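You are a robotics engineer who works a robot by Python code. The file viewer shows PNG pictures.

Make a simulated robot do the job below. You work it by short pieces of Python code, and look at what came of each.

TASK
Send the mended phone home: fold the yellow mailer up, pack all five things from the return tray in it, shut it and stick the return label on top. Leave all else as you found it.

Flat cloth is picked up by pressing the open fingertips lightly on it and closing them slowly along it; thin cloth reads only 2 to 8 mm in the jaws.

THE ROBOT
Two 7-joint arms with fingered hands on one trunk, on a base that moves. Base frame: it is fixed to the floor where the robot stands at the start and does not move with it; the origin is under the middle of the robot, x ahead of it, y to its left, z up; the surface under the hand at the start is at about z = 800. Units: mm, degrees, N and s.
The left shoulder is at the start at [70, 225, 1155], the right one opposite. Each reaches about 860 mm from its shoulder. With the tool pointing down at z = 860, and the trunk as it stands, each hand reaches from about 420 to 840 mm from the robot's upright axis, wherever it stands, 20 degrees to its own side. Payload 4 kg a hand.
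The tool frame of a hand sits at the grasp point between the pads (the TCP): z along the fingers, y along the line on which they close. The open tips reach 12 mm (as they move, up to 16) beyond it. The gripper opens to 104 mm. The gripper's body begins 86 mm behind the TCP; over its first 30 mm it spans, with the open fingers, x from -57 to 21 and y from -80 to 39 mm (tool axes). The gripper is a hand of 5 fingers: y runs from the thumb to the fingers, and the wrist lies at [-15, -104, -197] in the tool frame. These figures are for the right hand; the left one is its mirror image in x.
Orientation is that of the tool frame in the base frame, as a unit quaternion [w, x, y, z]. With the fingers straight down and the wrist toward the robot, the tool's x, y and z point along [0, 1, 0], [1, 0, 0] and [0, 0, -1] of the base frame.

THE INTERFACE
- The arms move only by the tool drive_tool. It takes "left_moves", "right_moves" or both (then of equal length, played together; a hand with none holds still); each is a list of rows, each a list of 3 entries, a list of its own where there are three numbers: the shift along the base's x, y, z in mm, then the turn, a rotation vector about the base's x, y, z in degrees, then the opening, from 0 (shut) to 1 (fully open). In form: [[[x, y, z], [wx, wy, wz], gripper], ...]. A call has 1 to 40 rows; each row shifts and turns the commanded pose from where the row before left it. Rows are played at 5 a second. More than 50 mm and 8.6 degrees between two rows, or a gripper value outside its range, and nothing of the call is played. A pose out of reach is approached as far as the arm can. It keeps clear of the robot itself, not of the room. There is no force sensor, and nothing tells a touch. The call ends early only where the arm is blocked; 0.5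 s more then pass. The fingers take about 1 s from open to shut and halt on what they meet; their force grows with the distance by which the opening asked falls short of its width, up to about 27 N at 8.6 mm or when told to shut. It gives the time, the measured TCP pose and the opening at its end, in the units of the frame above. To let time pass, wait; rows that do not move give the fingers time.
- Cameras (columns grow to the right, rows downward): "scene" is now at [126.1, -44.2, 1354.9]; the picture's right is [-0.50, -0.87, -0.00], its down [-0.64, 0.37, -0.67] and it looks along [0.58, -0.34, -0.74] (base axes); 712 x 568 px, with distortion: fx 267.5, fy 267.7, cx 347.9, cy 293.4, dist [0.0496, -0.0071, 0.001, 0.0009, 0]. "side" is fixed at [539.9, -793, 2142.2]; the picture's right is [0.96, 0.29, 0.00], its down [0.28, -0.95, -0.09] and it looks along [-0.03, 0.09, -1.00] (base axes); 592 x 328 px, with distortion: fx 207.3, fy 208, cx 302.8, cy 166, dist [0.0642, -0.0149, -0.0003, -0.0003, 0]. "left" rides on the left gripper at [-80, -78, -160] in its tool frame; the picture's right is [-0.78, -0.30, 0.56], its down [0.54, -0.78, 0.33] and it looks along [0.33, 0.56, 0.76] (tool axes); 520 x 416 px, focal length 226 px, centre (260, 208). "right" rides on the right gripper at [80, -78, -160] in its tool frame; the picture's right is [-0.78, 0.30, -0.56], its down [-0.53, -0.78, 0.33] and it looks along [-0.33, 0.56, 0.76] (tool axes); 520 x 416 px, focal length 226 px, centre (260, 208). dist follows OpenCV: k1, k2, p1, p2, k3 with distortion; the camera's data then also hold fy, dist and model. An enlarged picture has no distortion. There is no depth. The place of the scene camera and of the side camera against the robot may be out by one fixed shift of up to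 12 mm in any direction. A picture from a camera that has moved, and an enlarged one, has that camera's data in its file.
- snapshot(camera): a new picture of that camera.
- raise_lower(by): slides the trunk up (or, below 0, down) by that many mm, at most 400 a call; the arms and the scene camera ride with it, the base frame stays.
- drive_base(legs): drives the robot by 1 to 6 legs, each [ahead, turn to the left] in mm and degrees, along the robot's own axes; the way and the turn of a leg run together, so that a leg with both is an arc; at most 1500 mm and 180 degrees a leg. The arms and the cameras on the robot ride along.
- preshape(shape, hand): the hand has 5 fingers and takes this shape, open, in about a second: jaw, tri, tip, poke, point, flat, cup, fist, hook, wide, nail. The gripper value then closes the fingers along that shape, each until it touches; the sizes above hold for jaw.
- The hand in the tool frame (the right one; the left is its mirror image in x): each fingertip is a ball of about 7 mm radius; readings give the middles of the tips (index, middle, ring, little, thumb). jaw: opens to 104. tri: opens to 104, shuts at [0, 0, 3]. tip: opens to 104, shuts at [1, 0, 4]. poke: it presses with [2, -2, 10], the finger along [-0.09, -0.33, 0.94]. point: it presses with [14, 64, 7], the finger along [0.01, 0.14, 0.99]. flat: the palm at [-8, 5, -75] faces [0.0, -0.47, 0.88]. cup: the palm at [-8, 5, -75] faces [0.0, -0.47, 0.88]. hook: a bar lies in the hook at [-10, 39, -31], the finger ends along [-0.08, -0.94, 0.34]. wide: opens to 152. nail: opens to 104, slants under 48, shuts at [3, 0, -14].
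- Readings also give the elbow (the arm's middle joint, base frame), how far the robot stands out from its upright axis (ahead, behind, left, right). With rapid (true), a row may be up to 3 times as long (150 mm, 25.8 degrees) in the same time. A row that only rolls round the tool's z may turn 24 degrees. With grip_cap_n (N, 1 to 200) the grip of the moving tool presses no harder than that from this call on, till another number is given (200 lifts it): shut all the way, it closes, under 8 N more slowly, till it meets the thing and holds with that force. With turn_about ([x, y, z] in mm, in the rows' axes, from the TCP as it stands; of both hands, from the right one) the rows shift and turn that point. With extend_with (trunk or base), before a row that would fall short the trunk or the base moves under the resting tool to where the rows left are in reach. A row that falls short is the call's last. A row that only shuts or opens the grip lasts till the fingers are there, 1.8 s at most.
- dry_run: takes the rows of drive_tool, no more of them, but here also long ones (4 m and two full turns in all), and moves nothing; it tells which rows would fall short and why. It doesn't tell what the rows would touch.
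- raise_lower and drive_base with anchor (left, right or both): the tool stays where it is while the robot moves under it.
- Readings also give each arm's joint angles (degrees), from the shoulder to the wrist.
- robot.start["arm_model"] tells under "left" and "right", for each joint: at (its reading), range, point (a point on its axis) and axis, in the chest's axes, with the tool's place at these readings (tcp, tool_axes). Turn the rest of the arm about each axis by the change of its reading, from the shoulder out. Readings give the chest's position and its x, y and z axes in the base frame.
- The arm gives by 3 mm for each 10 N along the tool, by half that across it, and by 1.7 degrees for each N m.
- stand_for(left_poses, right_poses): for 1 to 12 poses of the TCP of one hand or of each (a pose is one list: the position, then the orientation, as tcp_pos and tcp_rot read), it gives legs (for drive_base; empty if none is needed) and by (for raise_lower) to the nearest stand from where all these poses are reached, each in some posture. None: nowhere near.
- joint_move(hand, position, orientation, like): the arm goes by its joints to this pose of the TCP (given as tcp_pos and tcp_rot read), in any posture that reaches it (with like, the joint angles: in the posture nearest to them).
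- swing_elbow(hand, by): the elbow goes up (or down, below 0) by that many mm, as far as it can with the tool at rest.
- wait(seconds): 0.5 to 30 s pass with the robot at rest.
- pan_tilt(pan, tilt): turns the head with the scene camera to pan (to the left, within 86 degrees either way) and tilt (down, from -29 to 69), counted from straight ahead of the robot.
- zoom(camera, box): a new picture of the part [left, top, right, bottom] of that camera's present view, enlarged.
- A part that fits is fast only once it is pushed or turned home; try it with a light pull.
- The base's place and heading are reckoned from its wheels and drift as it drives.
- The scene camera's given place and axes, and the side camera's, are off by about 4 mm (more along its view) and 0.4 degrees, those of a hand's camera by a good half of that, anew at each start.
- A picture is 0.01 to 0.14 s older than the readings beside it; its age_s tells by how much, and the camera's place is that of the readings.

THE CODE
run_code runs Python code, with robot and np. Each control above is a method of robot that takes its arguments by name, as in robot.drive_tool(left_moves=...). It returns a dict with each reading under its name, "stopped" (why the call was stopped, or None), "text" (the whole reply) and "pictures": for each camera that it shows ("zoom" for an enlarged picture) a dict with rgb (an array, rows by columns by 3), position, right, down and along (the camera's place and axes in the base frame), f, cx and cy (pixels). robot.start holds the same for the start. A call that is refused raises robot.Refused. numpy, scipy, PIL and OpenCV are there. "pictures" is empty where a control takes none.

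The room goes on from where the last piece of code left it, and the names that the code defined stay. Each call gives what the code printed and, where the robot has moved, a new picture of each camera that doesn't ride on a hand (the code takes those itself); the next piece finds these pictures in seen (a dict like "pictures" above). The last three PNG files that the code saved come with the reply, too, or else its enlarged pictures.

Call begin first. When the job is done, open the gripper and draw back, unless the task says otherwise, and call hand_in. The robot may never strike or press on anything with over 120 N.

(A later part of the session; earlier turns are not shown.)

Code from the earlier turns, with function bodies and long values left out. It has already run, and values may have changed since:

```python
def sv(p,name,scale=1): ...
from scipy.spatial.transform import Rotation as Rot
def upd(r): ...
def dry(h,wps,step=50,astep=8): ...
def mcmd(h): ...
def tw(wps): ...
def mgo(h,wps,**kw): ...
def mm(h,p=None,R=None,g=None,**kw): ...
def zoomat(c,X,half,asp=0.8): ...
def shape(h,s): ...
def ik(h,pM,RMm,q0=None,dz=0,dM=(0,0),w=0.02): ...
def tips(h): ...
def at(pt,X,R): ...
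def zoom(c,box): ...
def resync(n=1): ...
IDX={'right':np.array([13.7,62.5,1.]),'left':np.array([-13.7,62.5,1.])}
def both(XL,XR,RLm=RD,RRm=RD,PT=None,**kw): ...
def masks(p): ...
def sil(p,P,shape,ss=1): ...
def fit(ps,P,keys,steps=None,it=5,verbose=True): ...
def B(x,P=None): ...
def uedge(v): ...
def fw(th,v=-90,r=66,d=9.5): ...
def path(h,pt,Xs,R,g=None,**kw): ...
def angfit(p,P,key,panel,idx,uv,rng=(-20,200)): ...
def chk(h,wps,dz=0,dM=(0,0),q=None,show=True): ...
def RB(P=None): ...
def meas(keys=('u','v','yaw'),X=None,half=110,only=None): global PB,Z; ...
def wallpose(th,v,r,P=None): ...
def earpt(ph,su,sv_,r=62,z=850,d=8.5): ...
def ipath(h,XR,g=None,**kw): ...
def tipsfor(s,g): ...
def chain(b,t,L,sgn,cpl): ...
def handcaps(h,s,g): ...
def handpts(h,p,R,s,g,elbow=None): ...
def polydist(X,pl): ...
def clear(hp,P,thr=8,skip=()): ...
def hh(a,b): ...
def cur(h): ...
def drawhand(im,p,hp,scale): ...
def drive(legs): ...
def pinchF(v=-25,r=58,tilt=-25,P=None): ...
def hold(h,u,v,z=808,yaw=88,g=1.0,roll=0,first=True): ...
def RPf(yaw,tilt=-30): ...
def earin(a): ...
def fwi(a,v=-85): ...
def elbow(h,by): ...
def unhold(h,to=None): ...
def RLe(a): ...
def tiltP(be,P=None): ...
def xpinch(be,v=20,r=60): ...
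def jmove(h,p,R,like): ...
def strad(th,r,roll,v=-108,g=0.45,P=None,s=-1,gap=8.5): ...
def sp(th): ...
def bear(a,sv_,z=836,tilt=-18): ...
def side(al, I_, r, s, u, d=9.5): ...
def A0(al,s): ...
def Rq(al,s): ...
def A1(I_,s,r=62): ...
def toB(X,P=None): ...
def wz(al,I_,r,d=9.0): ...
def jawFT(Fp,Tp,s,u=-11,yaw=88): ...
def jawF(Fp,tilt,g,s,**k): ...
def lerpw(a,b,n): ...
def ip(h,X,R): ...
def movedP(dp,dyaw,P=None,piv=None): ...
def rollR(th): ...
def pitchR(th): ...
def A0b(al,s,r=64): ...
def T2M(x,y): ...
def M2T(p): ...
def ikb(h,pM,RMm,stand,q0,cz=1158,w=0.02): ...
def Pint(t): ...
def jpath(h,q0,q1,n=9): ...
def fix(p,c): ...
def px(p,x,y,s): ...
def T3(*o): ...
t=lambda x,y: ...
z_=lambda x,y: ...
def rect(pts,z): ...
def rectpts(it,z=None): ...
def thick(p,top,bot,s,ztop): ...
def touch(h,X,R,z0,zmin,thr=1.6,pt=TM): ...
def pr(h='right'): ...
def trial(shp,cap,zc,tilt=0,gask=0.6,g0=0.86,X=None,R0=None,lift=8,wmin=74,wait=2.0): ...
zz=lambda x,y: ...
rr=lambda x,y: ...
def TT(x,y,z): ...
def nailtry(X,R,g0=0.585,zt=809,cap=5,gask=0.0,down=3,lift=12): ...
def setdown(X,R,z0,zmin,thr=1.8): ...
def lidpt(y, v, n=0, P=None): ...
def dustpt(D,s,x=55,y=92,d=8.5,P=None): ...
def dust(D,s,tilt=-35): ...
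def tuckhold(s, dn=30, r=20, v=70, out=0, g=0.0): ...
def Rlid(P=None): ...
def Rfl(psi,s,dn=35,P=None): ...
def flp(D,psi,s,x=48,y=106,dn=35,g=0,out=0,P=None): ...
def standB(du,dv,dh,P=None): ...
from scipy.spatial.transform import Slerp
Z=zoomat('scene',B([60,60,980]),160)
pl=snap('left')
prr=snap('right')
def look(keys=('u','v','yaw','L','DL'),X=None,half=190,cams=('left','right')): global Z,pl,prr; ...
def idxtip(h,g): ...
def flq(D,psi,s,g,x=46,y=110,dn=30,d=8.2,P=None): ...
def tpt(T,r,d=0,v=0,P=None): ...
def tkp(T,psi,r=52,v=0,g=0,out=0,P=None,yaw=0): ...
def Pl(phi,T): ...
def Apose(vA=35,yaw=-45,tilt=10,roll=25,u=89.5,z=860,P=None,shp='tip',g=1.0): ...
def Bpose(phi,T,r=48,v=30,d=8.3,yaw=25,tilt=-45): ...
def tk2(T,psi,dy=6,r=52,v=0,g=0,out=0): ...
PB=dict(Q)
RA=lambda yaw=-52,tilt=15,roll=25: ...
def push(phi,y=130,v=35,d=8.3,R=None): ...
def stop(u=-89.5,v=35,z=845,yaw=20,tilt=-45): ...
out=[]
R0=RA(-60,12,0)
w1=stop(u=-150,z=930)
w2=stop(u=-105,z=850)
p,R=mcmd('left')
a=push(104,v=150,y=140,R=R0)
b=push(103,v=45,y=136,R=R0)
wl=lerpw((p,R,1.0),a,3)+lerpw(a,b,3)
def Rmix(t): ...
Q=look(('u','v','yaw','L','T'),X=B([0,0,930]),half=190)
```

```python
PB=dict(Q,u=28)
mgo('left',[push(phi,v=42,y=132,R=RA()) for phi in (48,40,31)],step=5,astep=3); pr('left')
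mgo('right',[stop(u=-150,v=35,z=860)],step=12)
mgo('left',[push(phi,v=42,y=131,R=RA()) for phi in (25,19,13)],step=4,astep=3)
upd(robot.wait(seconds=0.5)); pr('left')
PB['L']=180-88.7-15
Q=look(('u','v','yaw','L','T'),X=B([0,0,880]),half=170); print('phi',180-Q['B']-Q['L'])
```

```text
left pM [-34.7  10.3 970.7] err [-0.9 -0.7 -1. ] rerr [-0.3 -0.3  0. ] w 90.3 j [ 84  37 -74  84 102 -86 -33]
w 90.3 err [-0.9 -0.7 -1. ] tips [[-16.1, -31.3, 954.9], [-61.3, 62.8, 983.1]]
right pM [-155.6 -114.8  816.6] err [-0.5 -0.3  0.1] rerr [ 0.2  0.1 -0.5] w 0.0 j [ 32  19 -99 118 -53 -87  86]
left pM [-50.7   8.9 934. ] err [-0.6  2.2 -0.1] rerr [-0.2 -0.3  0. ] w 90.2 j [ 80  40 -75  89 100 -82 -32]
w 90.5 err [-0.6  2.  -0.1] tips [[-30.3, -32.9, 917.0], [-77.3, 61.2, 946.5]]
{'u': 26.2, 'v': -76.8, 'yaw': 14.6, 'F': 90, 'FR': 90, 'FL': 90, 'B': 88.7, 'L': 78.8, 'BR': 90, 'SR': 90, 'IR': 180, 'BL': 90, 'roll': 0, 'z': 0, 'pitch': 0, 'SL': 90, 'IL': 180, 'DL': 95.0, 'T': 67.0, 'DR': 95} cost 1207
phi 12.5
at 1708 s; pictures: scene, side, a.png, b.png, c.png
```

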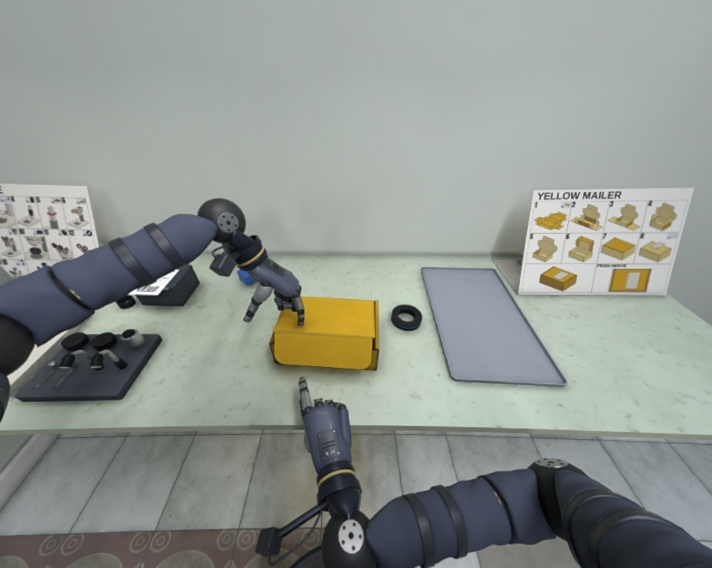

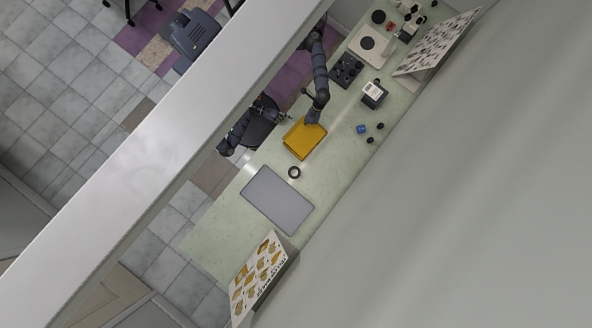

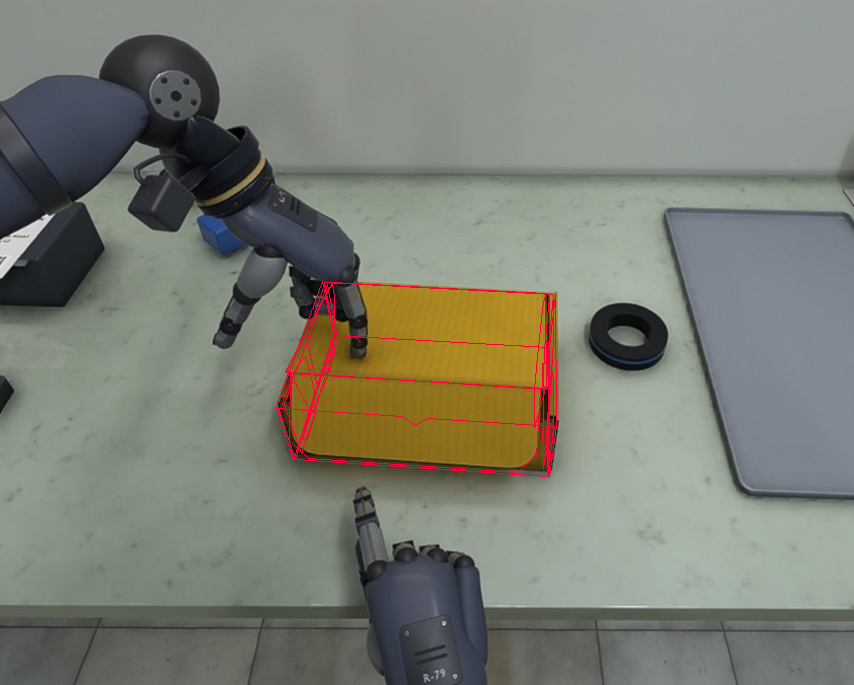

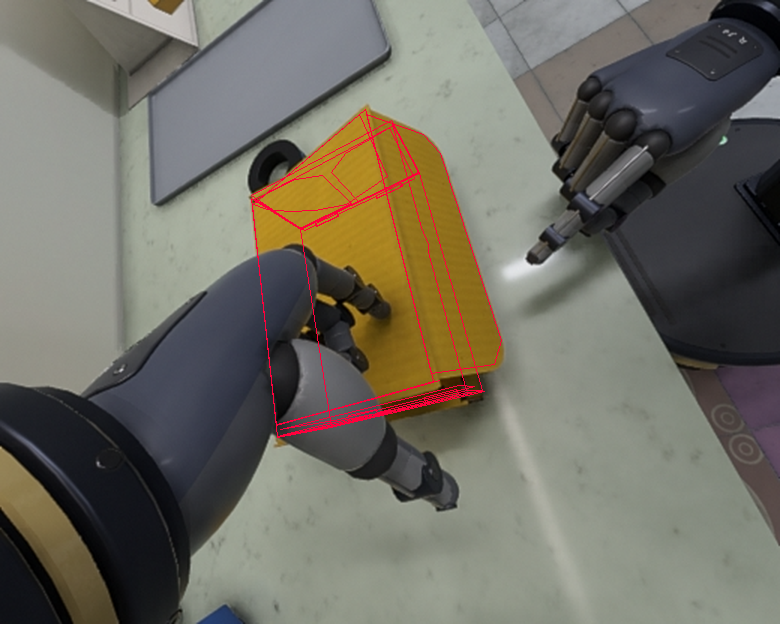

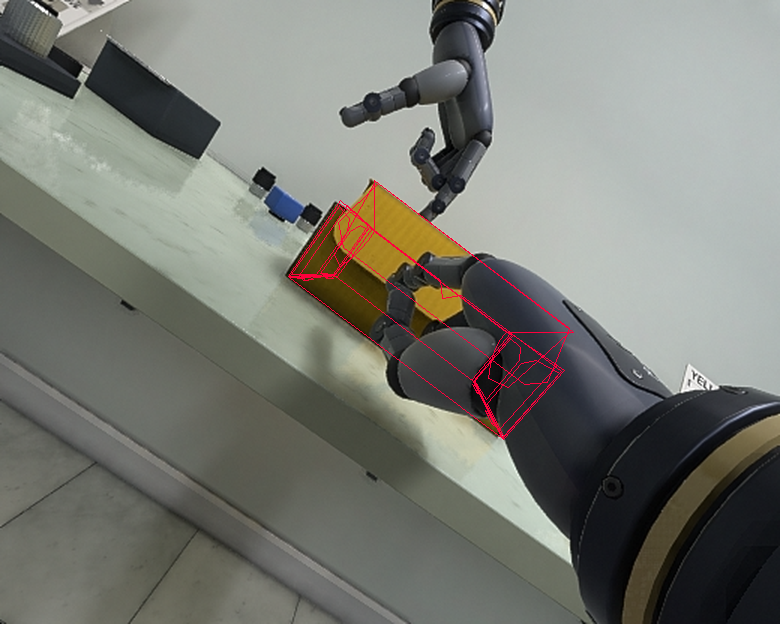

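```python
mgo('left',[push(11,v=42,y=131,R=RA())],step=3)
upd(robot.wait(seconds=30))
mgo('left',[push(phi,v=42,y=131,R=RA()) for phi in (18,26,34,42,52)],step=5,astep=3)
upd(robot.wait(seconds=1.5))
PB['L']=180-88.7-36; PB['T']=69
Q=look(('u','v','yaw','L','T'),X=B([0,0,890]),half=170); print('phi',180-Q['B']-Q['L'])
```

```text
left pM [-53.7   8.2 930. ] err [-2.4  1.8  0.3] rerr [-0.2 -0.2  0. ] w 90.9 j [ 79  40 -75  89  99 -81 -32]
left pM [  -2.    20.5 1004.2] err [-1.9  0.7 -0.7] rerr [-0.3 -0.2 -0.1] w 97.2 j [ 87  31 -72  72 102 -90 -37]
{'u': 27.2, 'v': -76.5, 'yaw': 14.7, 'F': 90, 'FR': 90, 'FL': 90, 'B': 88.7, 'L': 67.3, 'BR': 90, 'SR': 90, 'IR': 180, 'BL': 90, 'roll': 0, 'z': 0, 'pitch': 0, 'SL': 90, 'IL': 180, 'DL': 95.0, 'T': 65.0, 'DR': 95} cost 1232
phi 24.0
at 1747 s; pictures: scene, side, a.png, b.png, c.png
```

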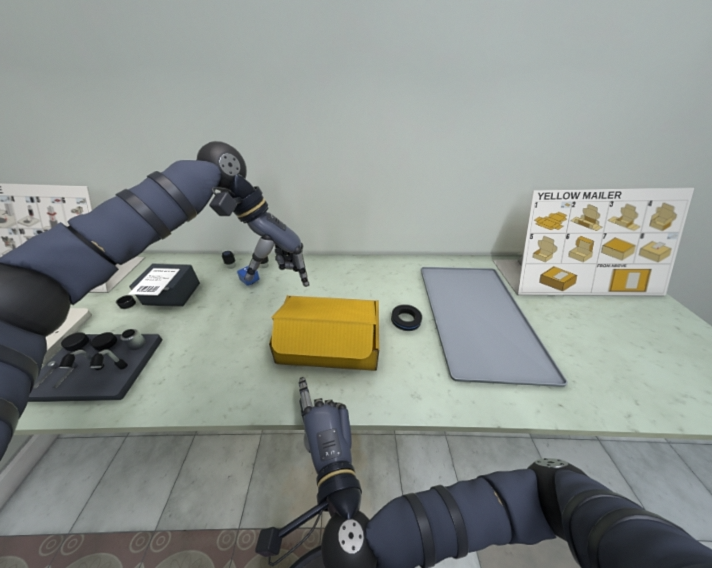

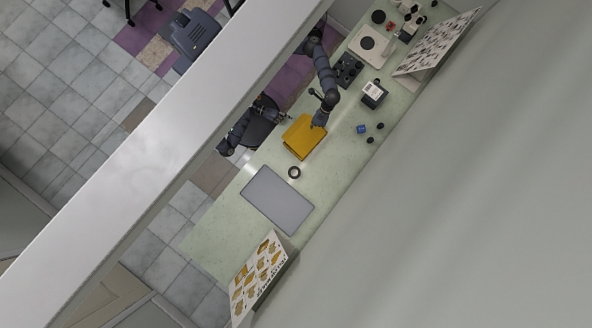

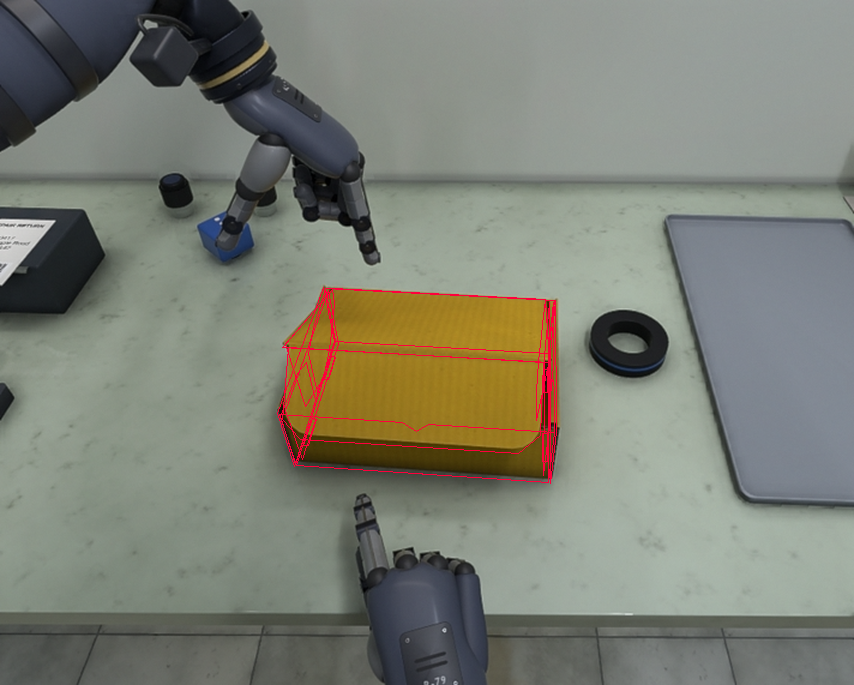

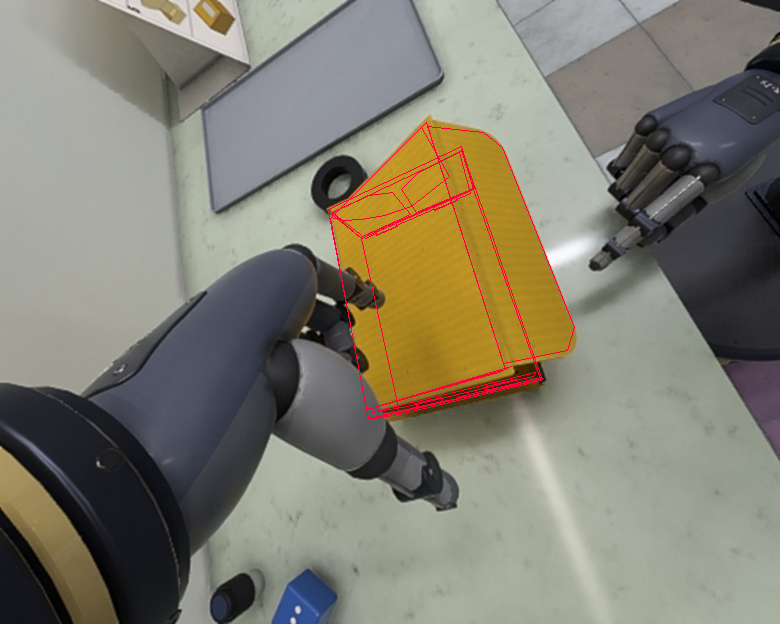

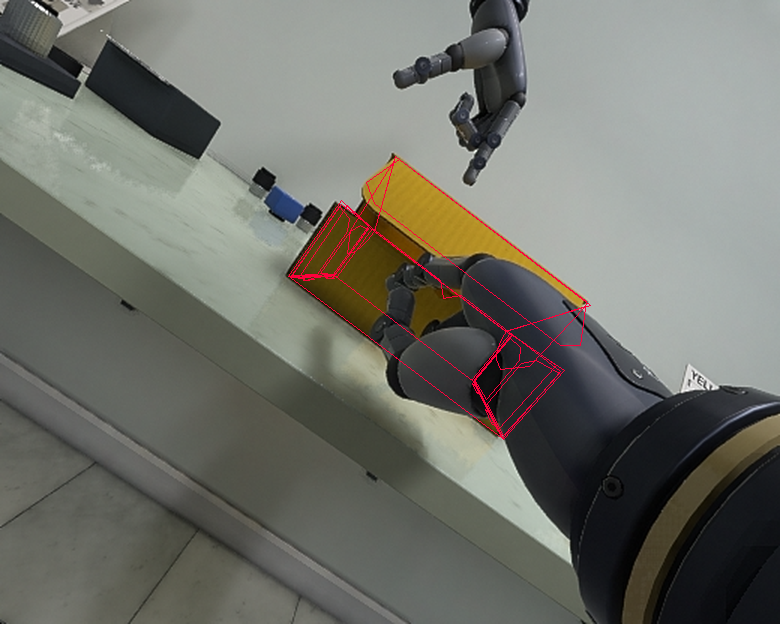

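```python
PB=dict(Q,u=28)
RAk=dict(yaw=-52,tilt=15,roll=25)
wa=[Apose(35,u=80,z=960,**RAk),Apose(35,u=100,z=915,**RAk),Apose(35,u=98,z=862,**RAk),Apose(35,u=90,z=862,**RAk)]
chk('left',wa)
for w in wa: print(clear(handpts('left',w[0],w[1],'tip',1.0),Pl(33,90),8))
kB=dict(v=30,yaw=20,tilt=-40)
bp=[(24,66,48),(25,75,46),(27,83,44),(30,90,44),(33,96,44),(33,105,44),(23,104,44)]
hA=handpts('left',wa[-1][0],wa[-1][1],'tip',1.0)
for ph,T,r_ in bp:
    w=Bpose(ph,T,r_,**kB); hp=handpts('right',w[0],w[1],'point',1.0); print(ph,T,ik('right',w[0],w[1])[:2],clear(hp,Pl(ph,T),10),hh(hp,hA))
mgo('left',wa,step=10); pr('left')
mgo('right',[stop(u=-150,v=30,z=930,tilt=-40),Bpose(24,65,48,d=20,**kB)],step=12); pr('right')
Q=look(('u','v','yaw','L','T'),X=B([0,0,890]),half=170); print('phi',180-Q['B']-Q['L'])
```

```text
left [ 72.  29. 977.] [ 88  16 -74  42 100 -90 -52] 0.0 elbow [-227.  107. 1145.] wrist [  80.   95. 1191.]
left [ 91.  34. 932.] [ 86   9 -75  28  99 -88 -61] 0.0 elbow [-210.   75. 1132.] wrist [  99.  100. 1146.]
left [ 90.  33. 879.] [ 82   9 -76  28  98 -84 -63] 0.0 elbow [-212.   73. 1105.] wrist [  97.  100. 1093.]
left [ 82.  31. 879.] [ 81  13 -76  35  98 -83 -60] 0.0 elbow [-221.   90. 1101.] wrist [  90.   98. 1093.]
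[]
[]
[]
[(0, 'B', 'indexM'), (0, 'L', 'indexM'), (1, 'B', 'index'), (2, 'L', 'index')]
24 66 (array([ 41.,  21., -89., 126., -34., -87.,  77.]), 0.0) [(0, 'T', 'index')] (174, 'index', 'indexP')
25 75 (array([ 41.,  21., -89., 125., -33., -86.,  77.]), 0.0) [(0, 'T', 'index')] (168, 'index', 'indexP')
27 83 (array([ 42.,  21., -88., 125., -32., -85.,  77.]), 0.0) [(0, 'T', 'index')] (161, 'index', 'indexP')
30 90 (array([ 43.,  21., -87., 125., -31., -85.,  77.]), 0.0) [(0, 'T', 'index')] (155, 'index', 'palm')
33 96 (array([ 44.,  21., -86., 125., -29., -85.,  77.]), 0.0) [(0, 'T', 'index')] (148, 'index', 'palm')
33 105 (array([ 44.,  22., -86., 124., -29., -83.,  77.]), 0.0) [(0, 'T', 'index')] (143, 'index', 'palm')
23 104 (array([ 42.,  22., -89., 121., -33., -82.,  80.]), 0.0) [(0, 'T', 'index')] (149, 'index', 'indexP')
left pM [ 81.1  32.3 877.9] err [-0.7  1.1 -1.2] rerr [-0.1 -0.2 -0.1] w 97.1 j [ 81  14 -77  36  99 -82 -60]
w 97.1 err [-0.7  1.1 -1.2] tips [[105.0, -16.4, 861.6], [54.5, 84.7, 890.6]]
right pM [-116.  -114.6  885.1] err [-0.7 -1.  -0.4] rerr [ 0.4 -0.  -0.2] w 0.0 j [ 39  20 -88 128 -35 -88  75]
w 0.0 err [-0.7 -1.  -0.4] tips [[-83.8, -77.2, 925.2], [-120.6, -95.9, 925.9]]
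{'u': 25.8, 'v': -72.5, 'yaw': 14.7, 'F': 90, 'FR': 90, 'FL': 90, 'B': 88.7, 'L': 67.3, 'BR': 90, 'SR': 90, 'IR': 180, 'BL': 90, 'roll': 0, 'z': 0, 'pitch': 0, 'SL': 90, 'IL': 180, 'DL': 95.0, 'T': 65.0, 'DR': 95} cost 2286
phi 24.0
at 1756 s; pictures: scene, side, a.png, b.png, c.png
```

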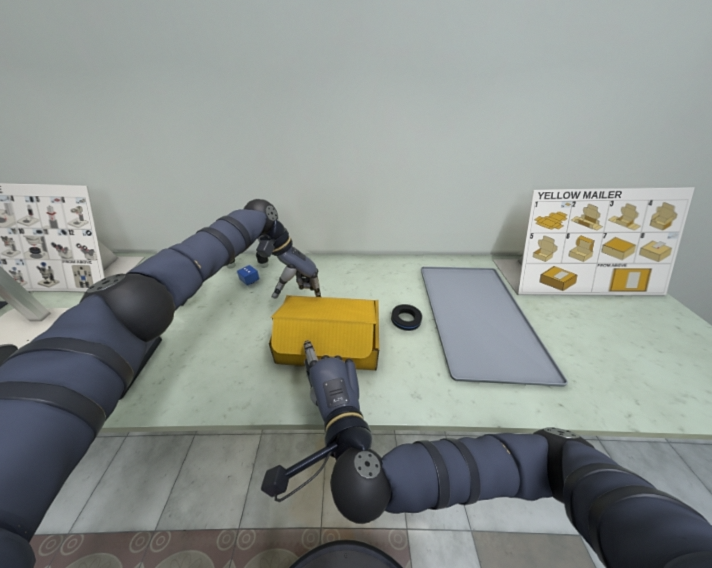

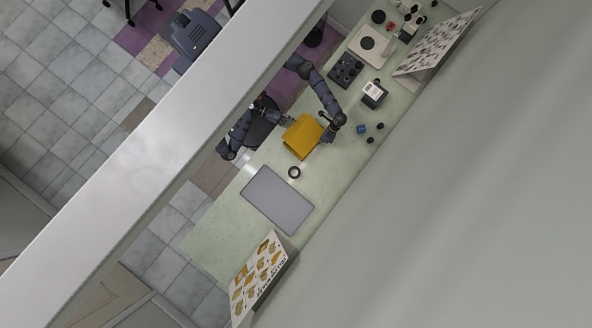

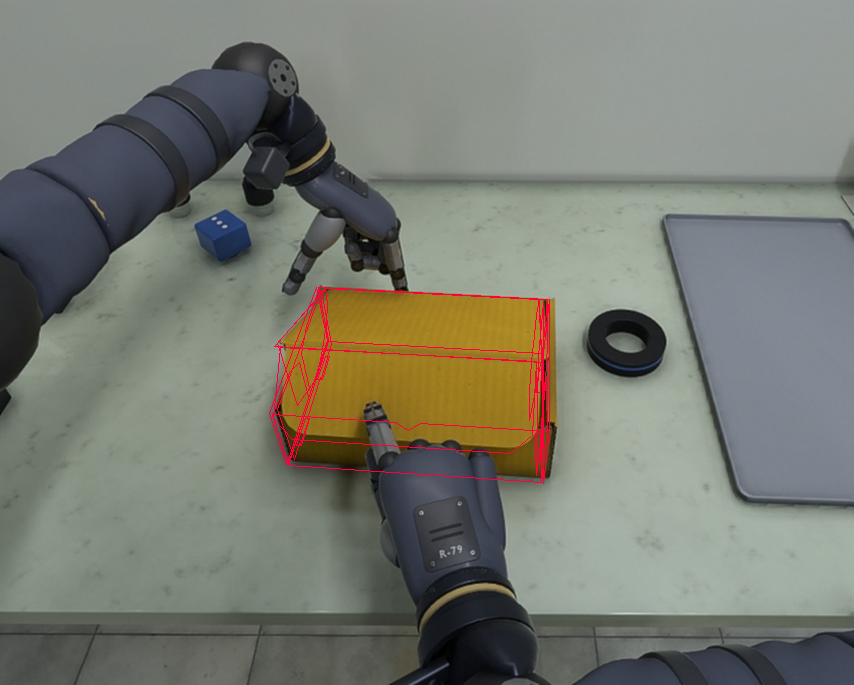

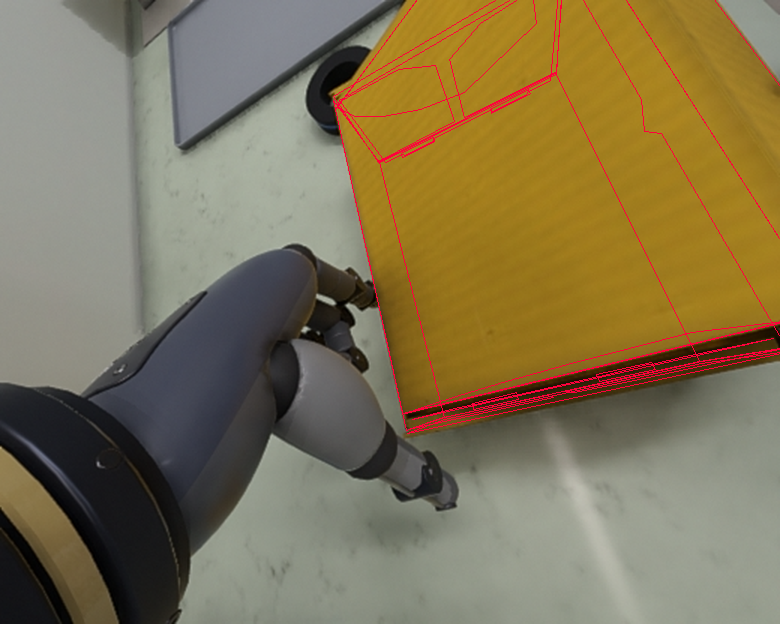

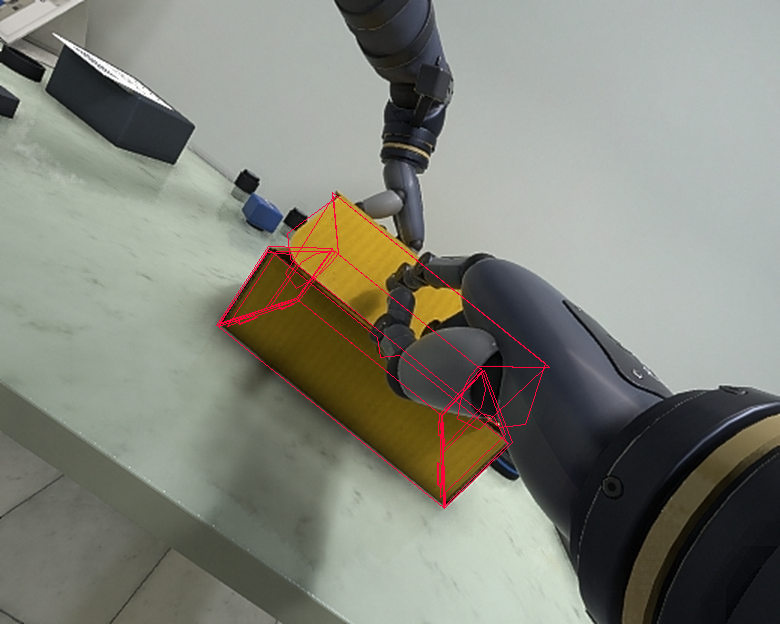

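```python
mgo('right',[Bpose(ph,T,r_,**kB) for ph,T,r_ in bp[:5]],step=3)
pr('right'); pr('left')
PBk=dict(PB); PB.update(L=180-88.7-30,T=92)
Q=look(('u','v','yaw','L','T'),X=B([0,0,890]),half=170,cams=('right',)); print('phi',180-Q['B']-Q['L']); print(toB(tips('right')[0],Q).round(1),toB(tips('left')[0],Q).round(1))
```

```text
right pM [ -85.8 -105.6  889.8] err [-2.8 -0.5  2.4] rerr [ 0.5 -0.2  0.1] w 0.0 j [ 42  21 -85 125 -30 -84  75]
w 0.0 err [-2.8 -0.5  2.4] tips [[-54.1, -67.2, 930.6], [-90.7, -87.0, 930.6]]
w 99.0 err [-1.7  1.4  0.4] tips [[105.2, -20.4, 864.4], [53.5, 85.0, 892.2]]
{'u': 29.0, 'v': -75.5, 'yaw': 14.5, 'F': 90, 'FR': 90, 'FL': 90, 'B': 88.7, 'L': 60.8, 'BR': 90, 'SR': 90, 'IR': 180, 'BL': 90, 'roll': 0, 'z': 0, 'pitch': 0, 'SL': 90, 'IL': 180, 'DL': 95.0, 'T': 84.0, 'DR': 95} cost 623
phi 30.5
[-78.4  28.8 930.6] [ 87.6  34.3 864.4]
at 1760 s; pictures: scene, side, a.png, b.png, c.png
```

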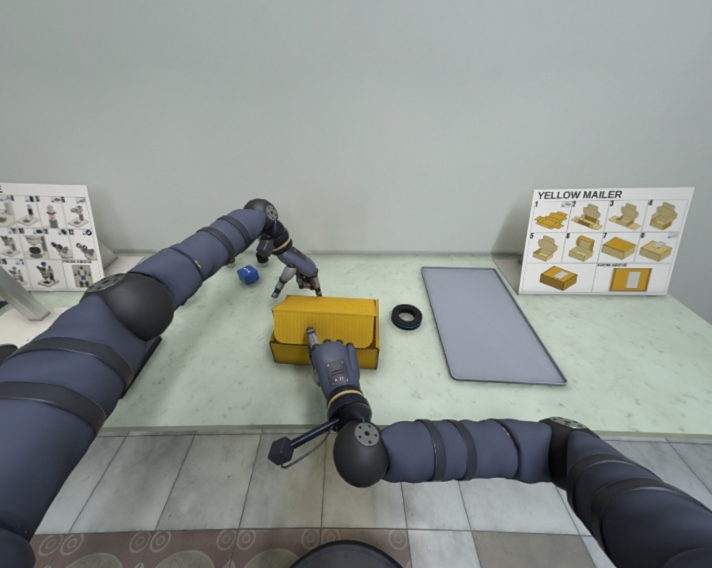

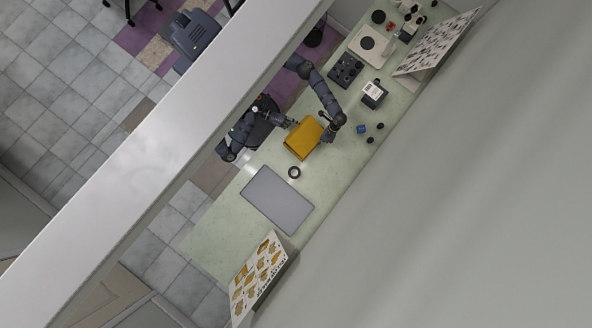

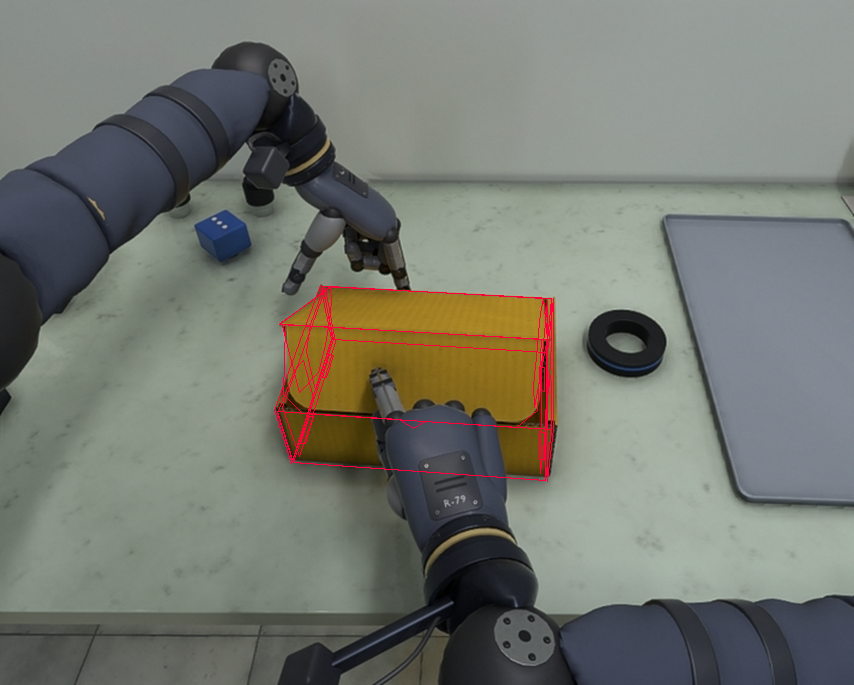

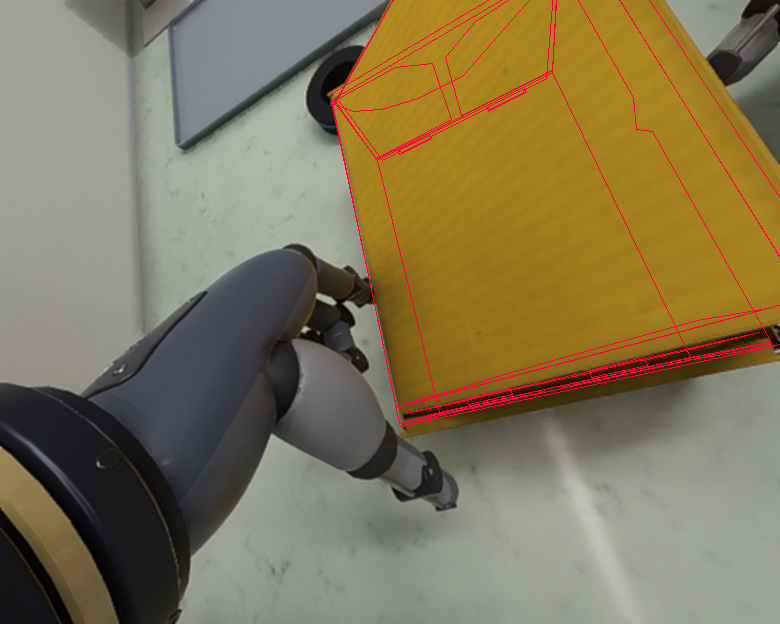

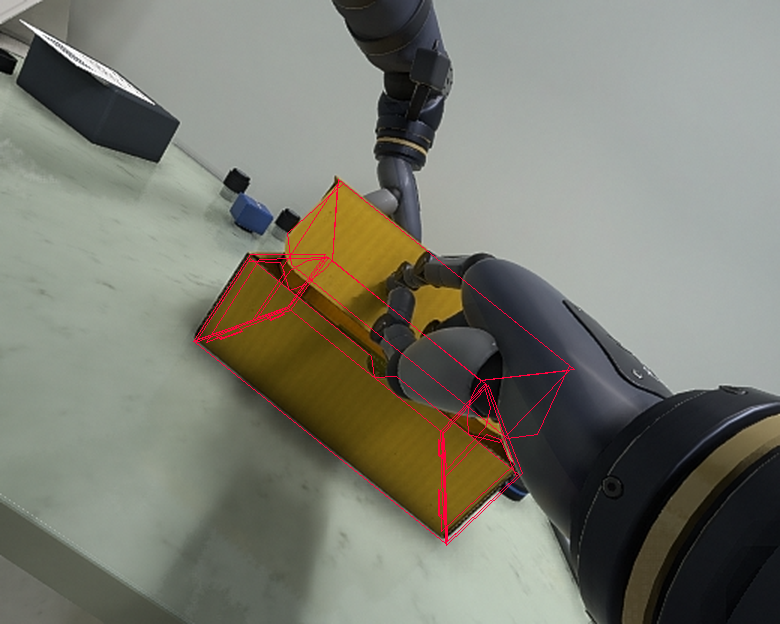

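```python
PB=dict(Q)
def fpos(ph,T,r=38,d=7.4,v=29): return tpt(T,r,d,v,Pl(ph,T))
p,R=mcmd('right'); f0=fpos(30.5,84)
fw=RB().apply([1,0,0])
mgo('right',[(p+fpos(31.5,95)-f0+1.5*fw,R,None),(p+fpos(32,105)-f0+3.5*fw,R,None)],step=3)
pr('right'); pr('left')
PB.update(L=180-88.7-31.5,T=102)
Q=look(('u','v','yaw','L','T'),X=B([-20,0,890]),half=140,cams=('right',)); print('phi',180-Q['B']-Q['L']); print(toB(tips('right')[0],Q).round(1),toB(tips('left')[0],Q).round(1), 'tuck tip',toB(tpt(Q['T'],73,P=Q),Q).round(1))
```

```text
right pM [ -70.1 -100.8  886.1] err [-2.5  0.3  3.3] rerr [ 0.8 -0.6  0.2] w 0.0 j [ 43  22 -85 123 -30 -82  77]
w 0.0 err [-2.5  0.3  3.3] tips [[-39.8, -62.6, 926.9], [-75.3, -82.5, 926.9]]
w 99.0 err [-1.5  0.6 -0.3] tips [[107.8, -19.2, 863.9], [53.3, 84.0, 891.5]]
{'u': 31.5, 'v': -74.5, 'yaw': 14.3, 'F': 90, 'FR': 90, 'FL': 90, 'B': 88.7, 'L': 60.8, 'BR': 90, 'SR': 90, 'IR': 180, 'BL': 90, 'roll': 0, 'z': 0, 'pitch': 0, 'SL': 90, 'IL': 180, 'DL': 95.0, 'T': 100.0, 'DR': 95} cost 814
phi 30.5
[-66.1  29.1 926.9] [ 87.6  34.7 863.9] tuck tip [-75.5  -0.  888.2]
at 1762 s; pictures: scene, side, a.png, b.png, c.png
```

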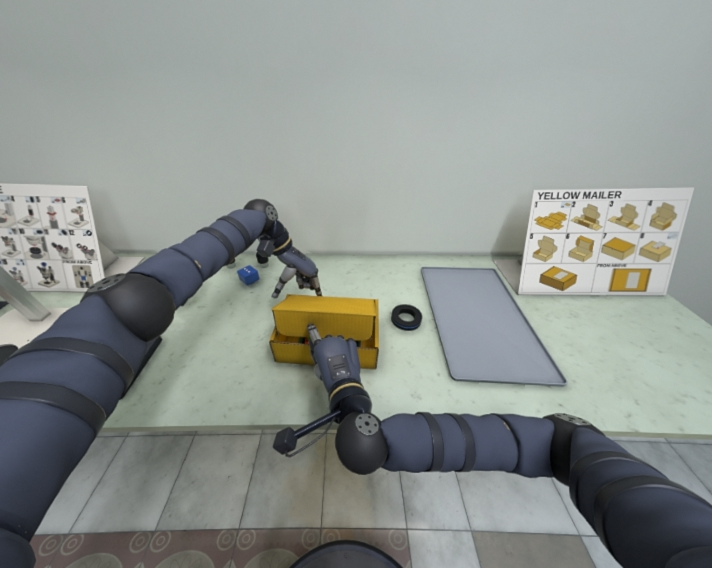

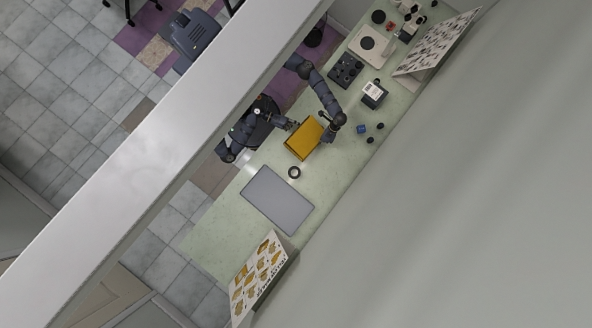

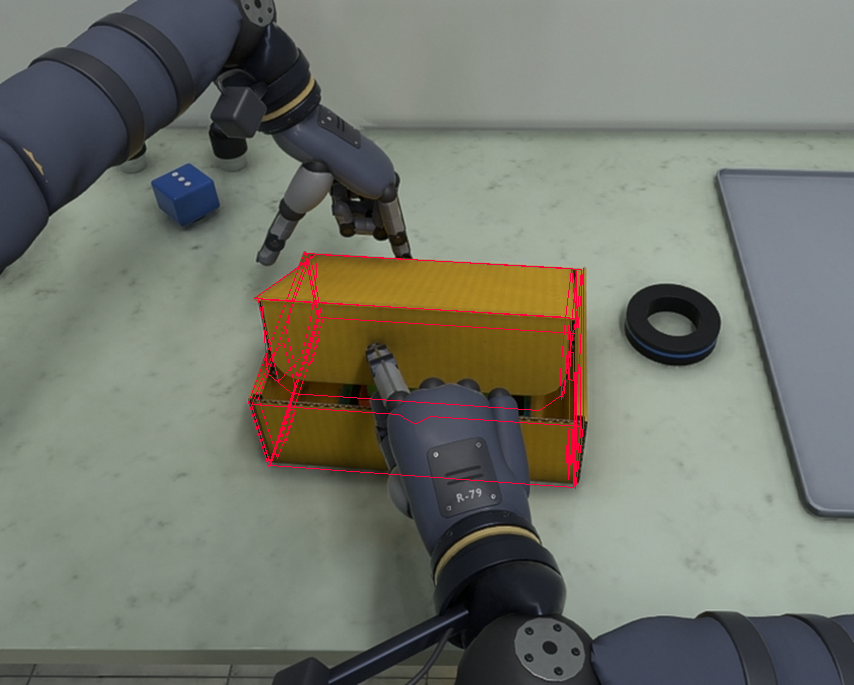

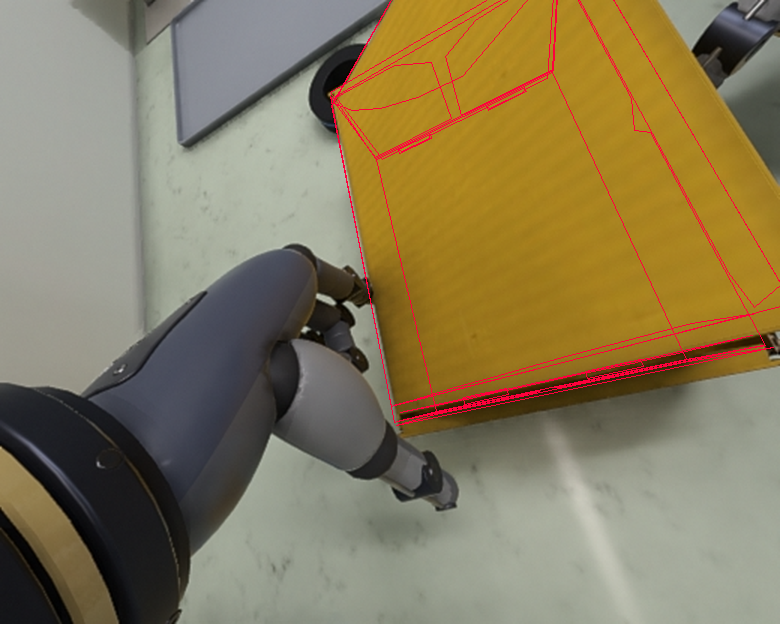

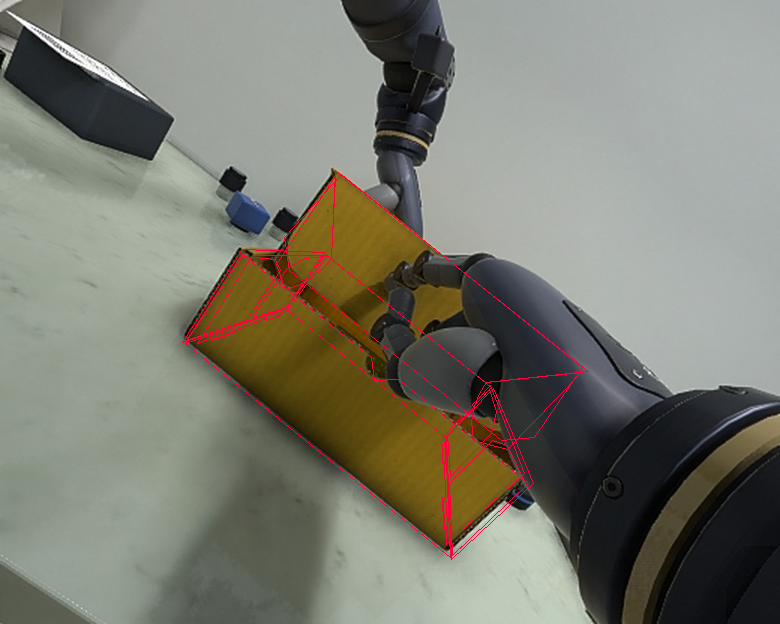

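```python
PB=dict(Q)
p,R=mcmd('right'); f0=fpos(30.5,105,r=34)
mgo('right',[(p+fpos(ph,T,r=34)-f0,R,None) for ph,T in [(27,105),(23,104),(19,102)]],step=4)
pr('right')
Zq=zoomat('scene',B([-20,0,890]),140); sv(Zq,'d.png',1.2)
p,R=mcmd('right')
mgo('right',[(p-8*fw+[0,0,1],R,None),(p-45*fw+[0,0,25],R,None)],step=5)
PB.update(L=180-88.7-20,T=99)
Q=look(('u','v','yaw','L'),X=B([-20,0,880]),half=140,cams=('right',)); print('phi',180-Q['B']-Q['L'])
sv(Z,'b.png',1.3)
```

```text
right pM [ -78.6 -104.5  856.2] err [-3.2 -1.4  3.1] rerr [ 0.6 -0.3  0.2] w 95.8 j [ 40  22 -87 120 -34 -80  80]
w 95.8 err [-3.2 -1.4  3.1] tips [[-47.7, -66.5, 896.6], [-83.6, -86.1, 897.0]]
right pM [-120.1 -114.8  878.5] err [-1.1 -0.4  0.4] rerr [ 0.4  0.2 -0.3] w 95.8 j [ 38  20 -89 127 -36 -88  75]
{'u': 28.0, 'v': -77.0, 'yaw': 15.4, 'F': 90, 'FR': 90, 'FL': 90, 'B': 88.7, 'L': 71.8, 'BR': 90, 'SR': 90, 'IR': 180, 'BL': 90, 'roll': 0, 'z': 0, 'pitch': 0, 'SL': 90, 'IL': 180, 'DL': 95.0, 'T': 99, 'DR': 95} cost 560
phi 19.5
at 1767 s; pictures: scene, side, a.png, c.png, b.png
```

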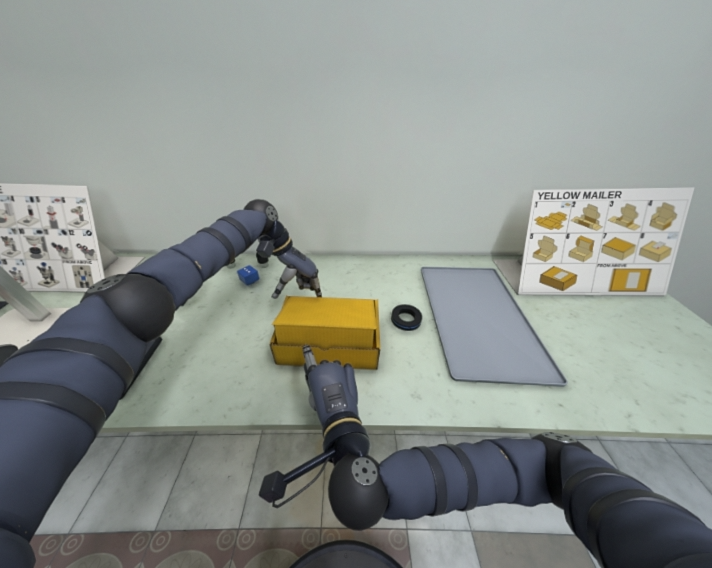

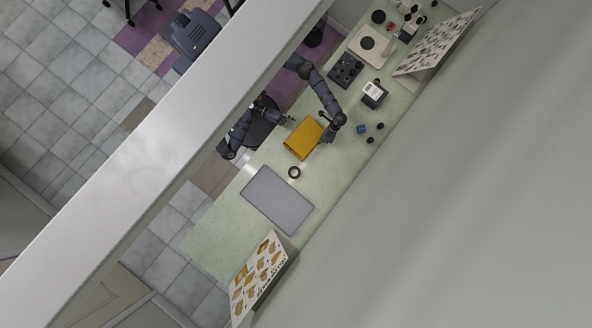

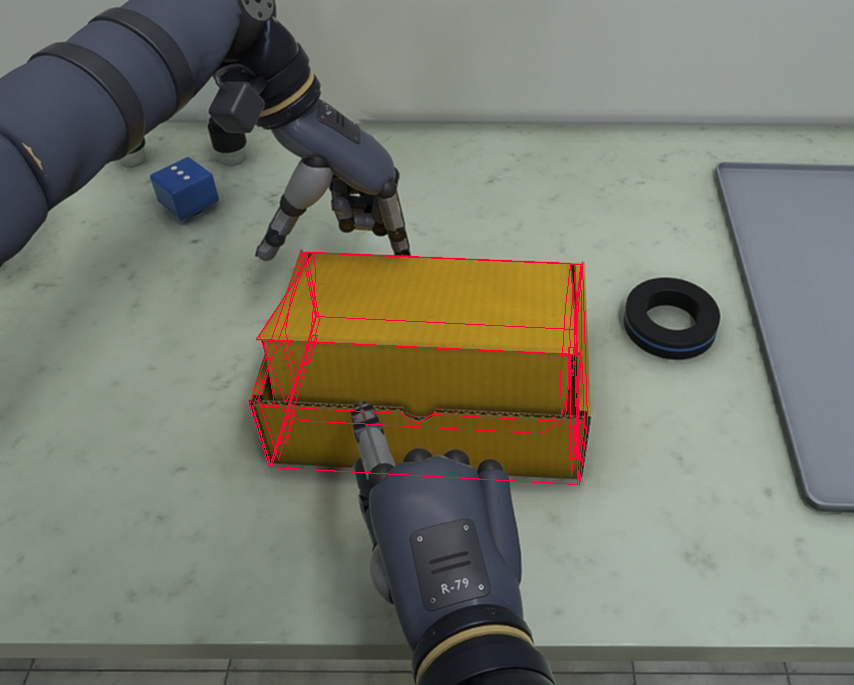

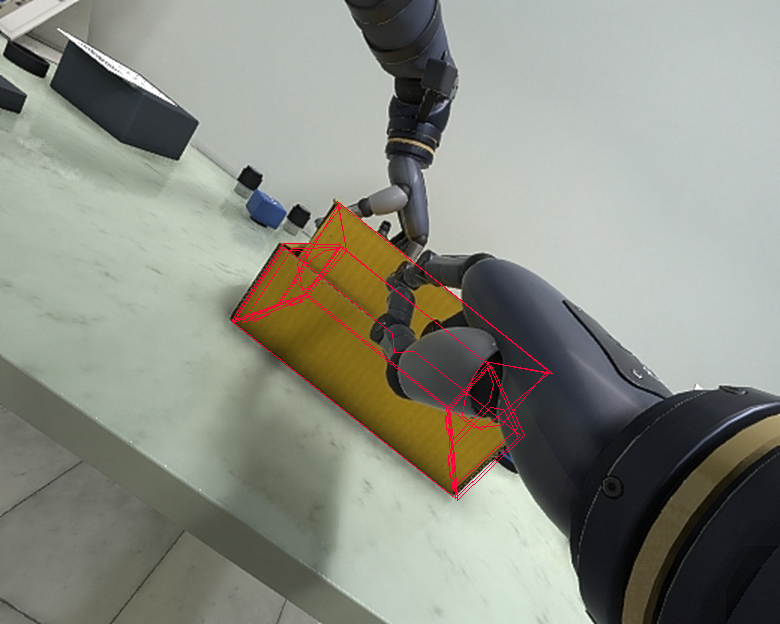

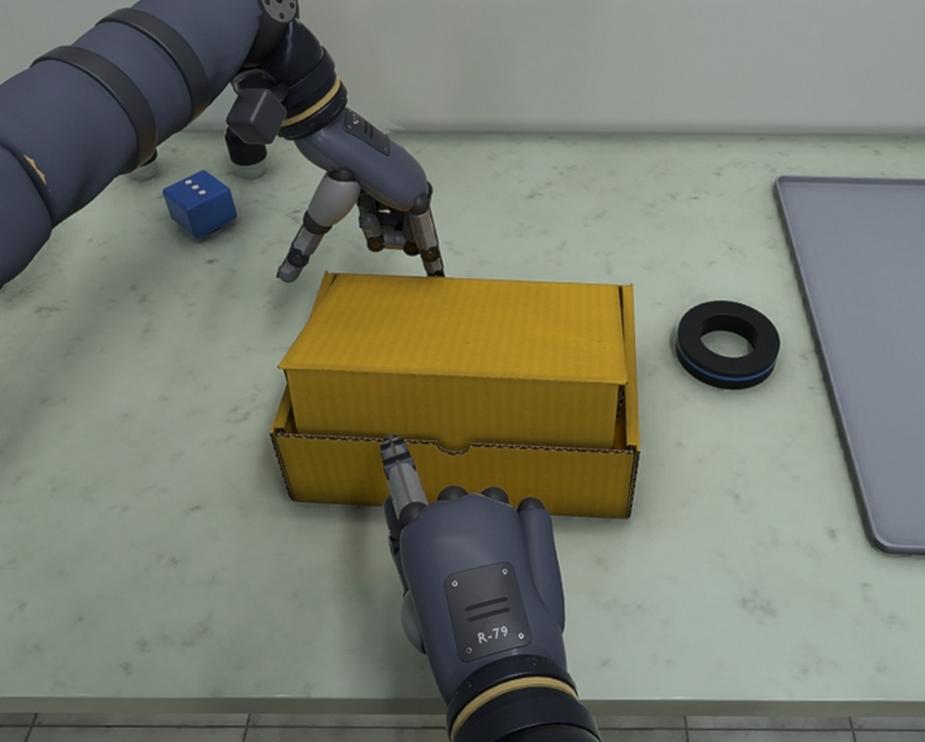

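```python
PB=dict(Q,u=29)
def topp(phi,y=136,v=0,d=8.3,yaw=20,tilt=-28):
    R=RPf(yaw,tilt); return at(IDX['right'],lidpt(y,v,d,Pl(phi,90)),R),R,None
for ph in (20,0):
    w=topp(ph); print(clear(handpts('right',w[0],w[1],'point',1.0),Pl(ph,90),12))
mgo('right',[stop(u=-105,v=10,z=965,tilt=-33),topp(20,d=28)],step=12)
mgo('right',[topp(ph) for ph in (20,14,8,3)],step=4); pr('right')
for ph in (1.5,0,-1):
    mgo('right',[topp(ph)],step=2,quiet=True); upd(robot.wait(seconds=0.5)); pr('right')
PB.update(L=180-88.7-0,T=86)
Q=look((),X=B([0,0,860]),half=140); sv(Z,'a.png',1.3); sv(pl,'b.png',1.5); sv(prr,'c.png',1.5)
```

```text
[(-1, 'L', 'index'), (5, 'L', 'indexM'), (5, 'T', 'indexM'), (6, 'T', 'index')]
[(-1, 'L', 'index'), (9, 'L', 'indexM'), (9, 'T', 'index'), (10, 'T', 'indexM')]
right pM [ -45.4 -132.   925.8] err [-1.2 -1.6  2. ] rerr [ 0.2  0.1 -0.3] w 95.8 j [ 48  24 -71 129  -3 -87  64]
right pM [ -61.6 -136.3  866.9] err [-0.9 -1.4  0.5] rerr [ 0.3  0.1 -0.4] w 95.8 j [ 41  26 -76 126 -13 -82  69]
w 95.8 err [-0.9 -1.4  0.5] tips [[-24.8, -93.8, 896.5], [-59.6, -112.9, 905.3]]
w 95.8 err [-1.6 -0.   0.8] tips [[-25.9, -92.5, 893.3], [-60.7, -111.6, 902.1]]
w 0.2 err [-2.4 -0.1  1.2] tips [[-26.0, -92.3, 890.4], [-61.8, -111.8, 899.0]]
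w 0.2 err [-1.5  0.2  1.8] tips [[-25.9, -92.2, 888.9], [-60.9, -111.5, 897.1]]
at 1777 s; pictures: scene, side, a.png, b.png, c.png
```

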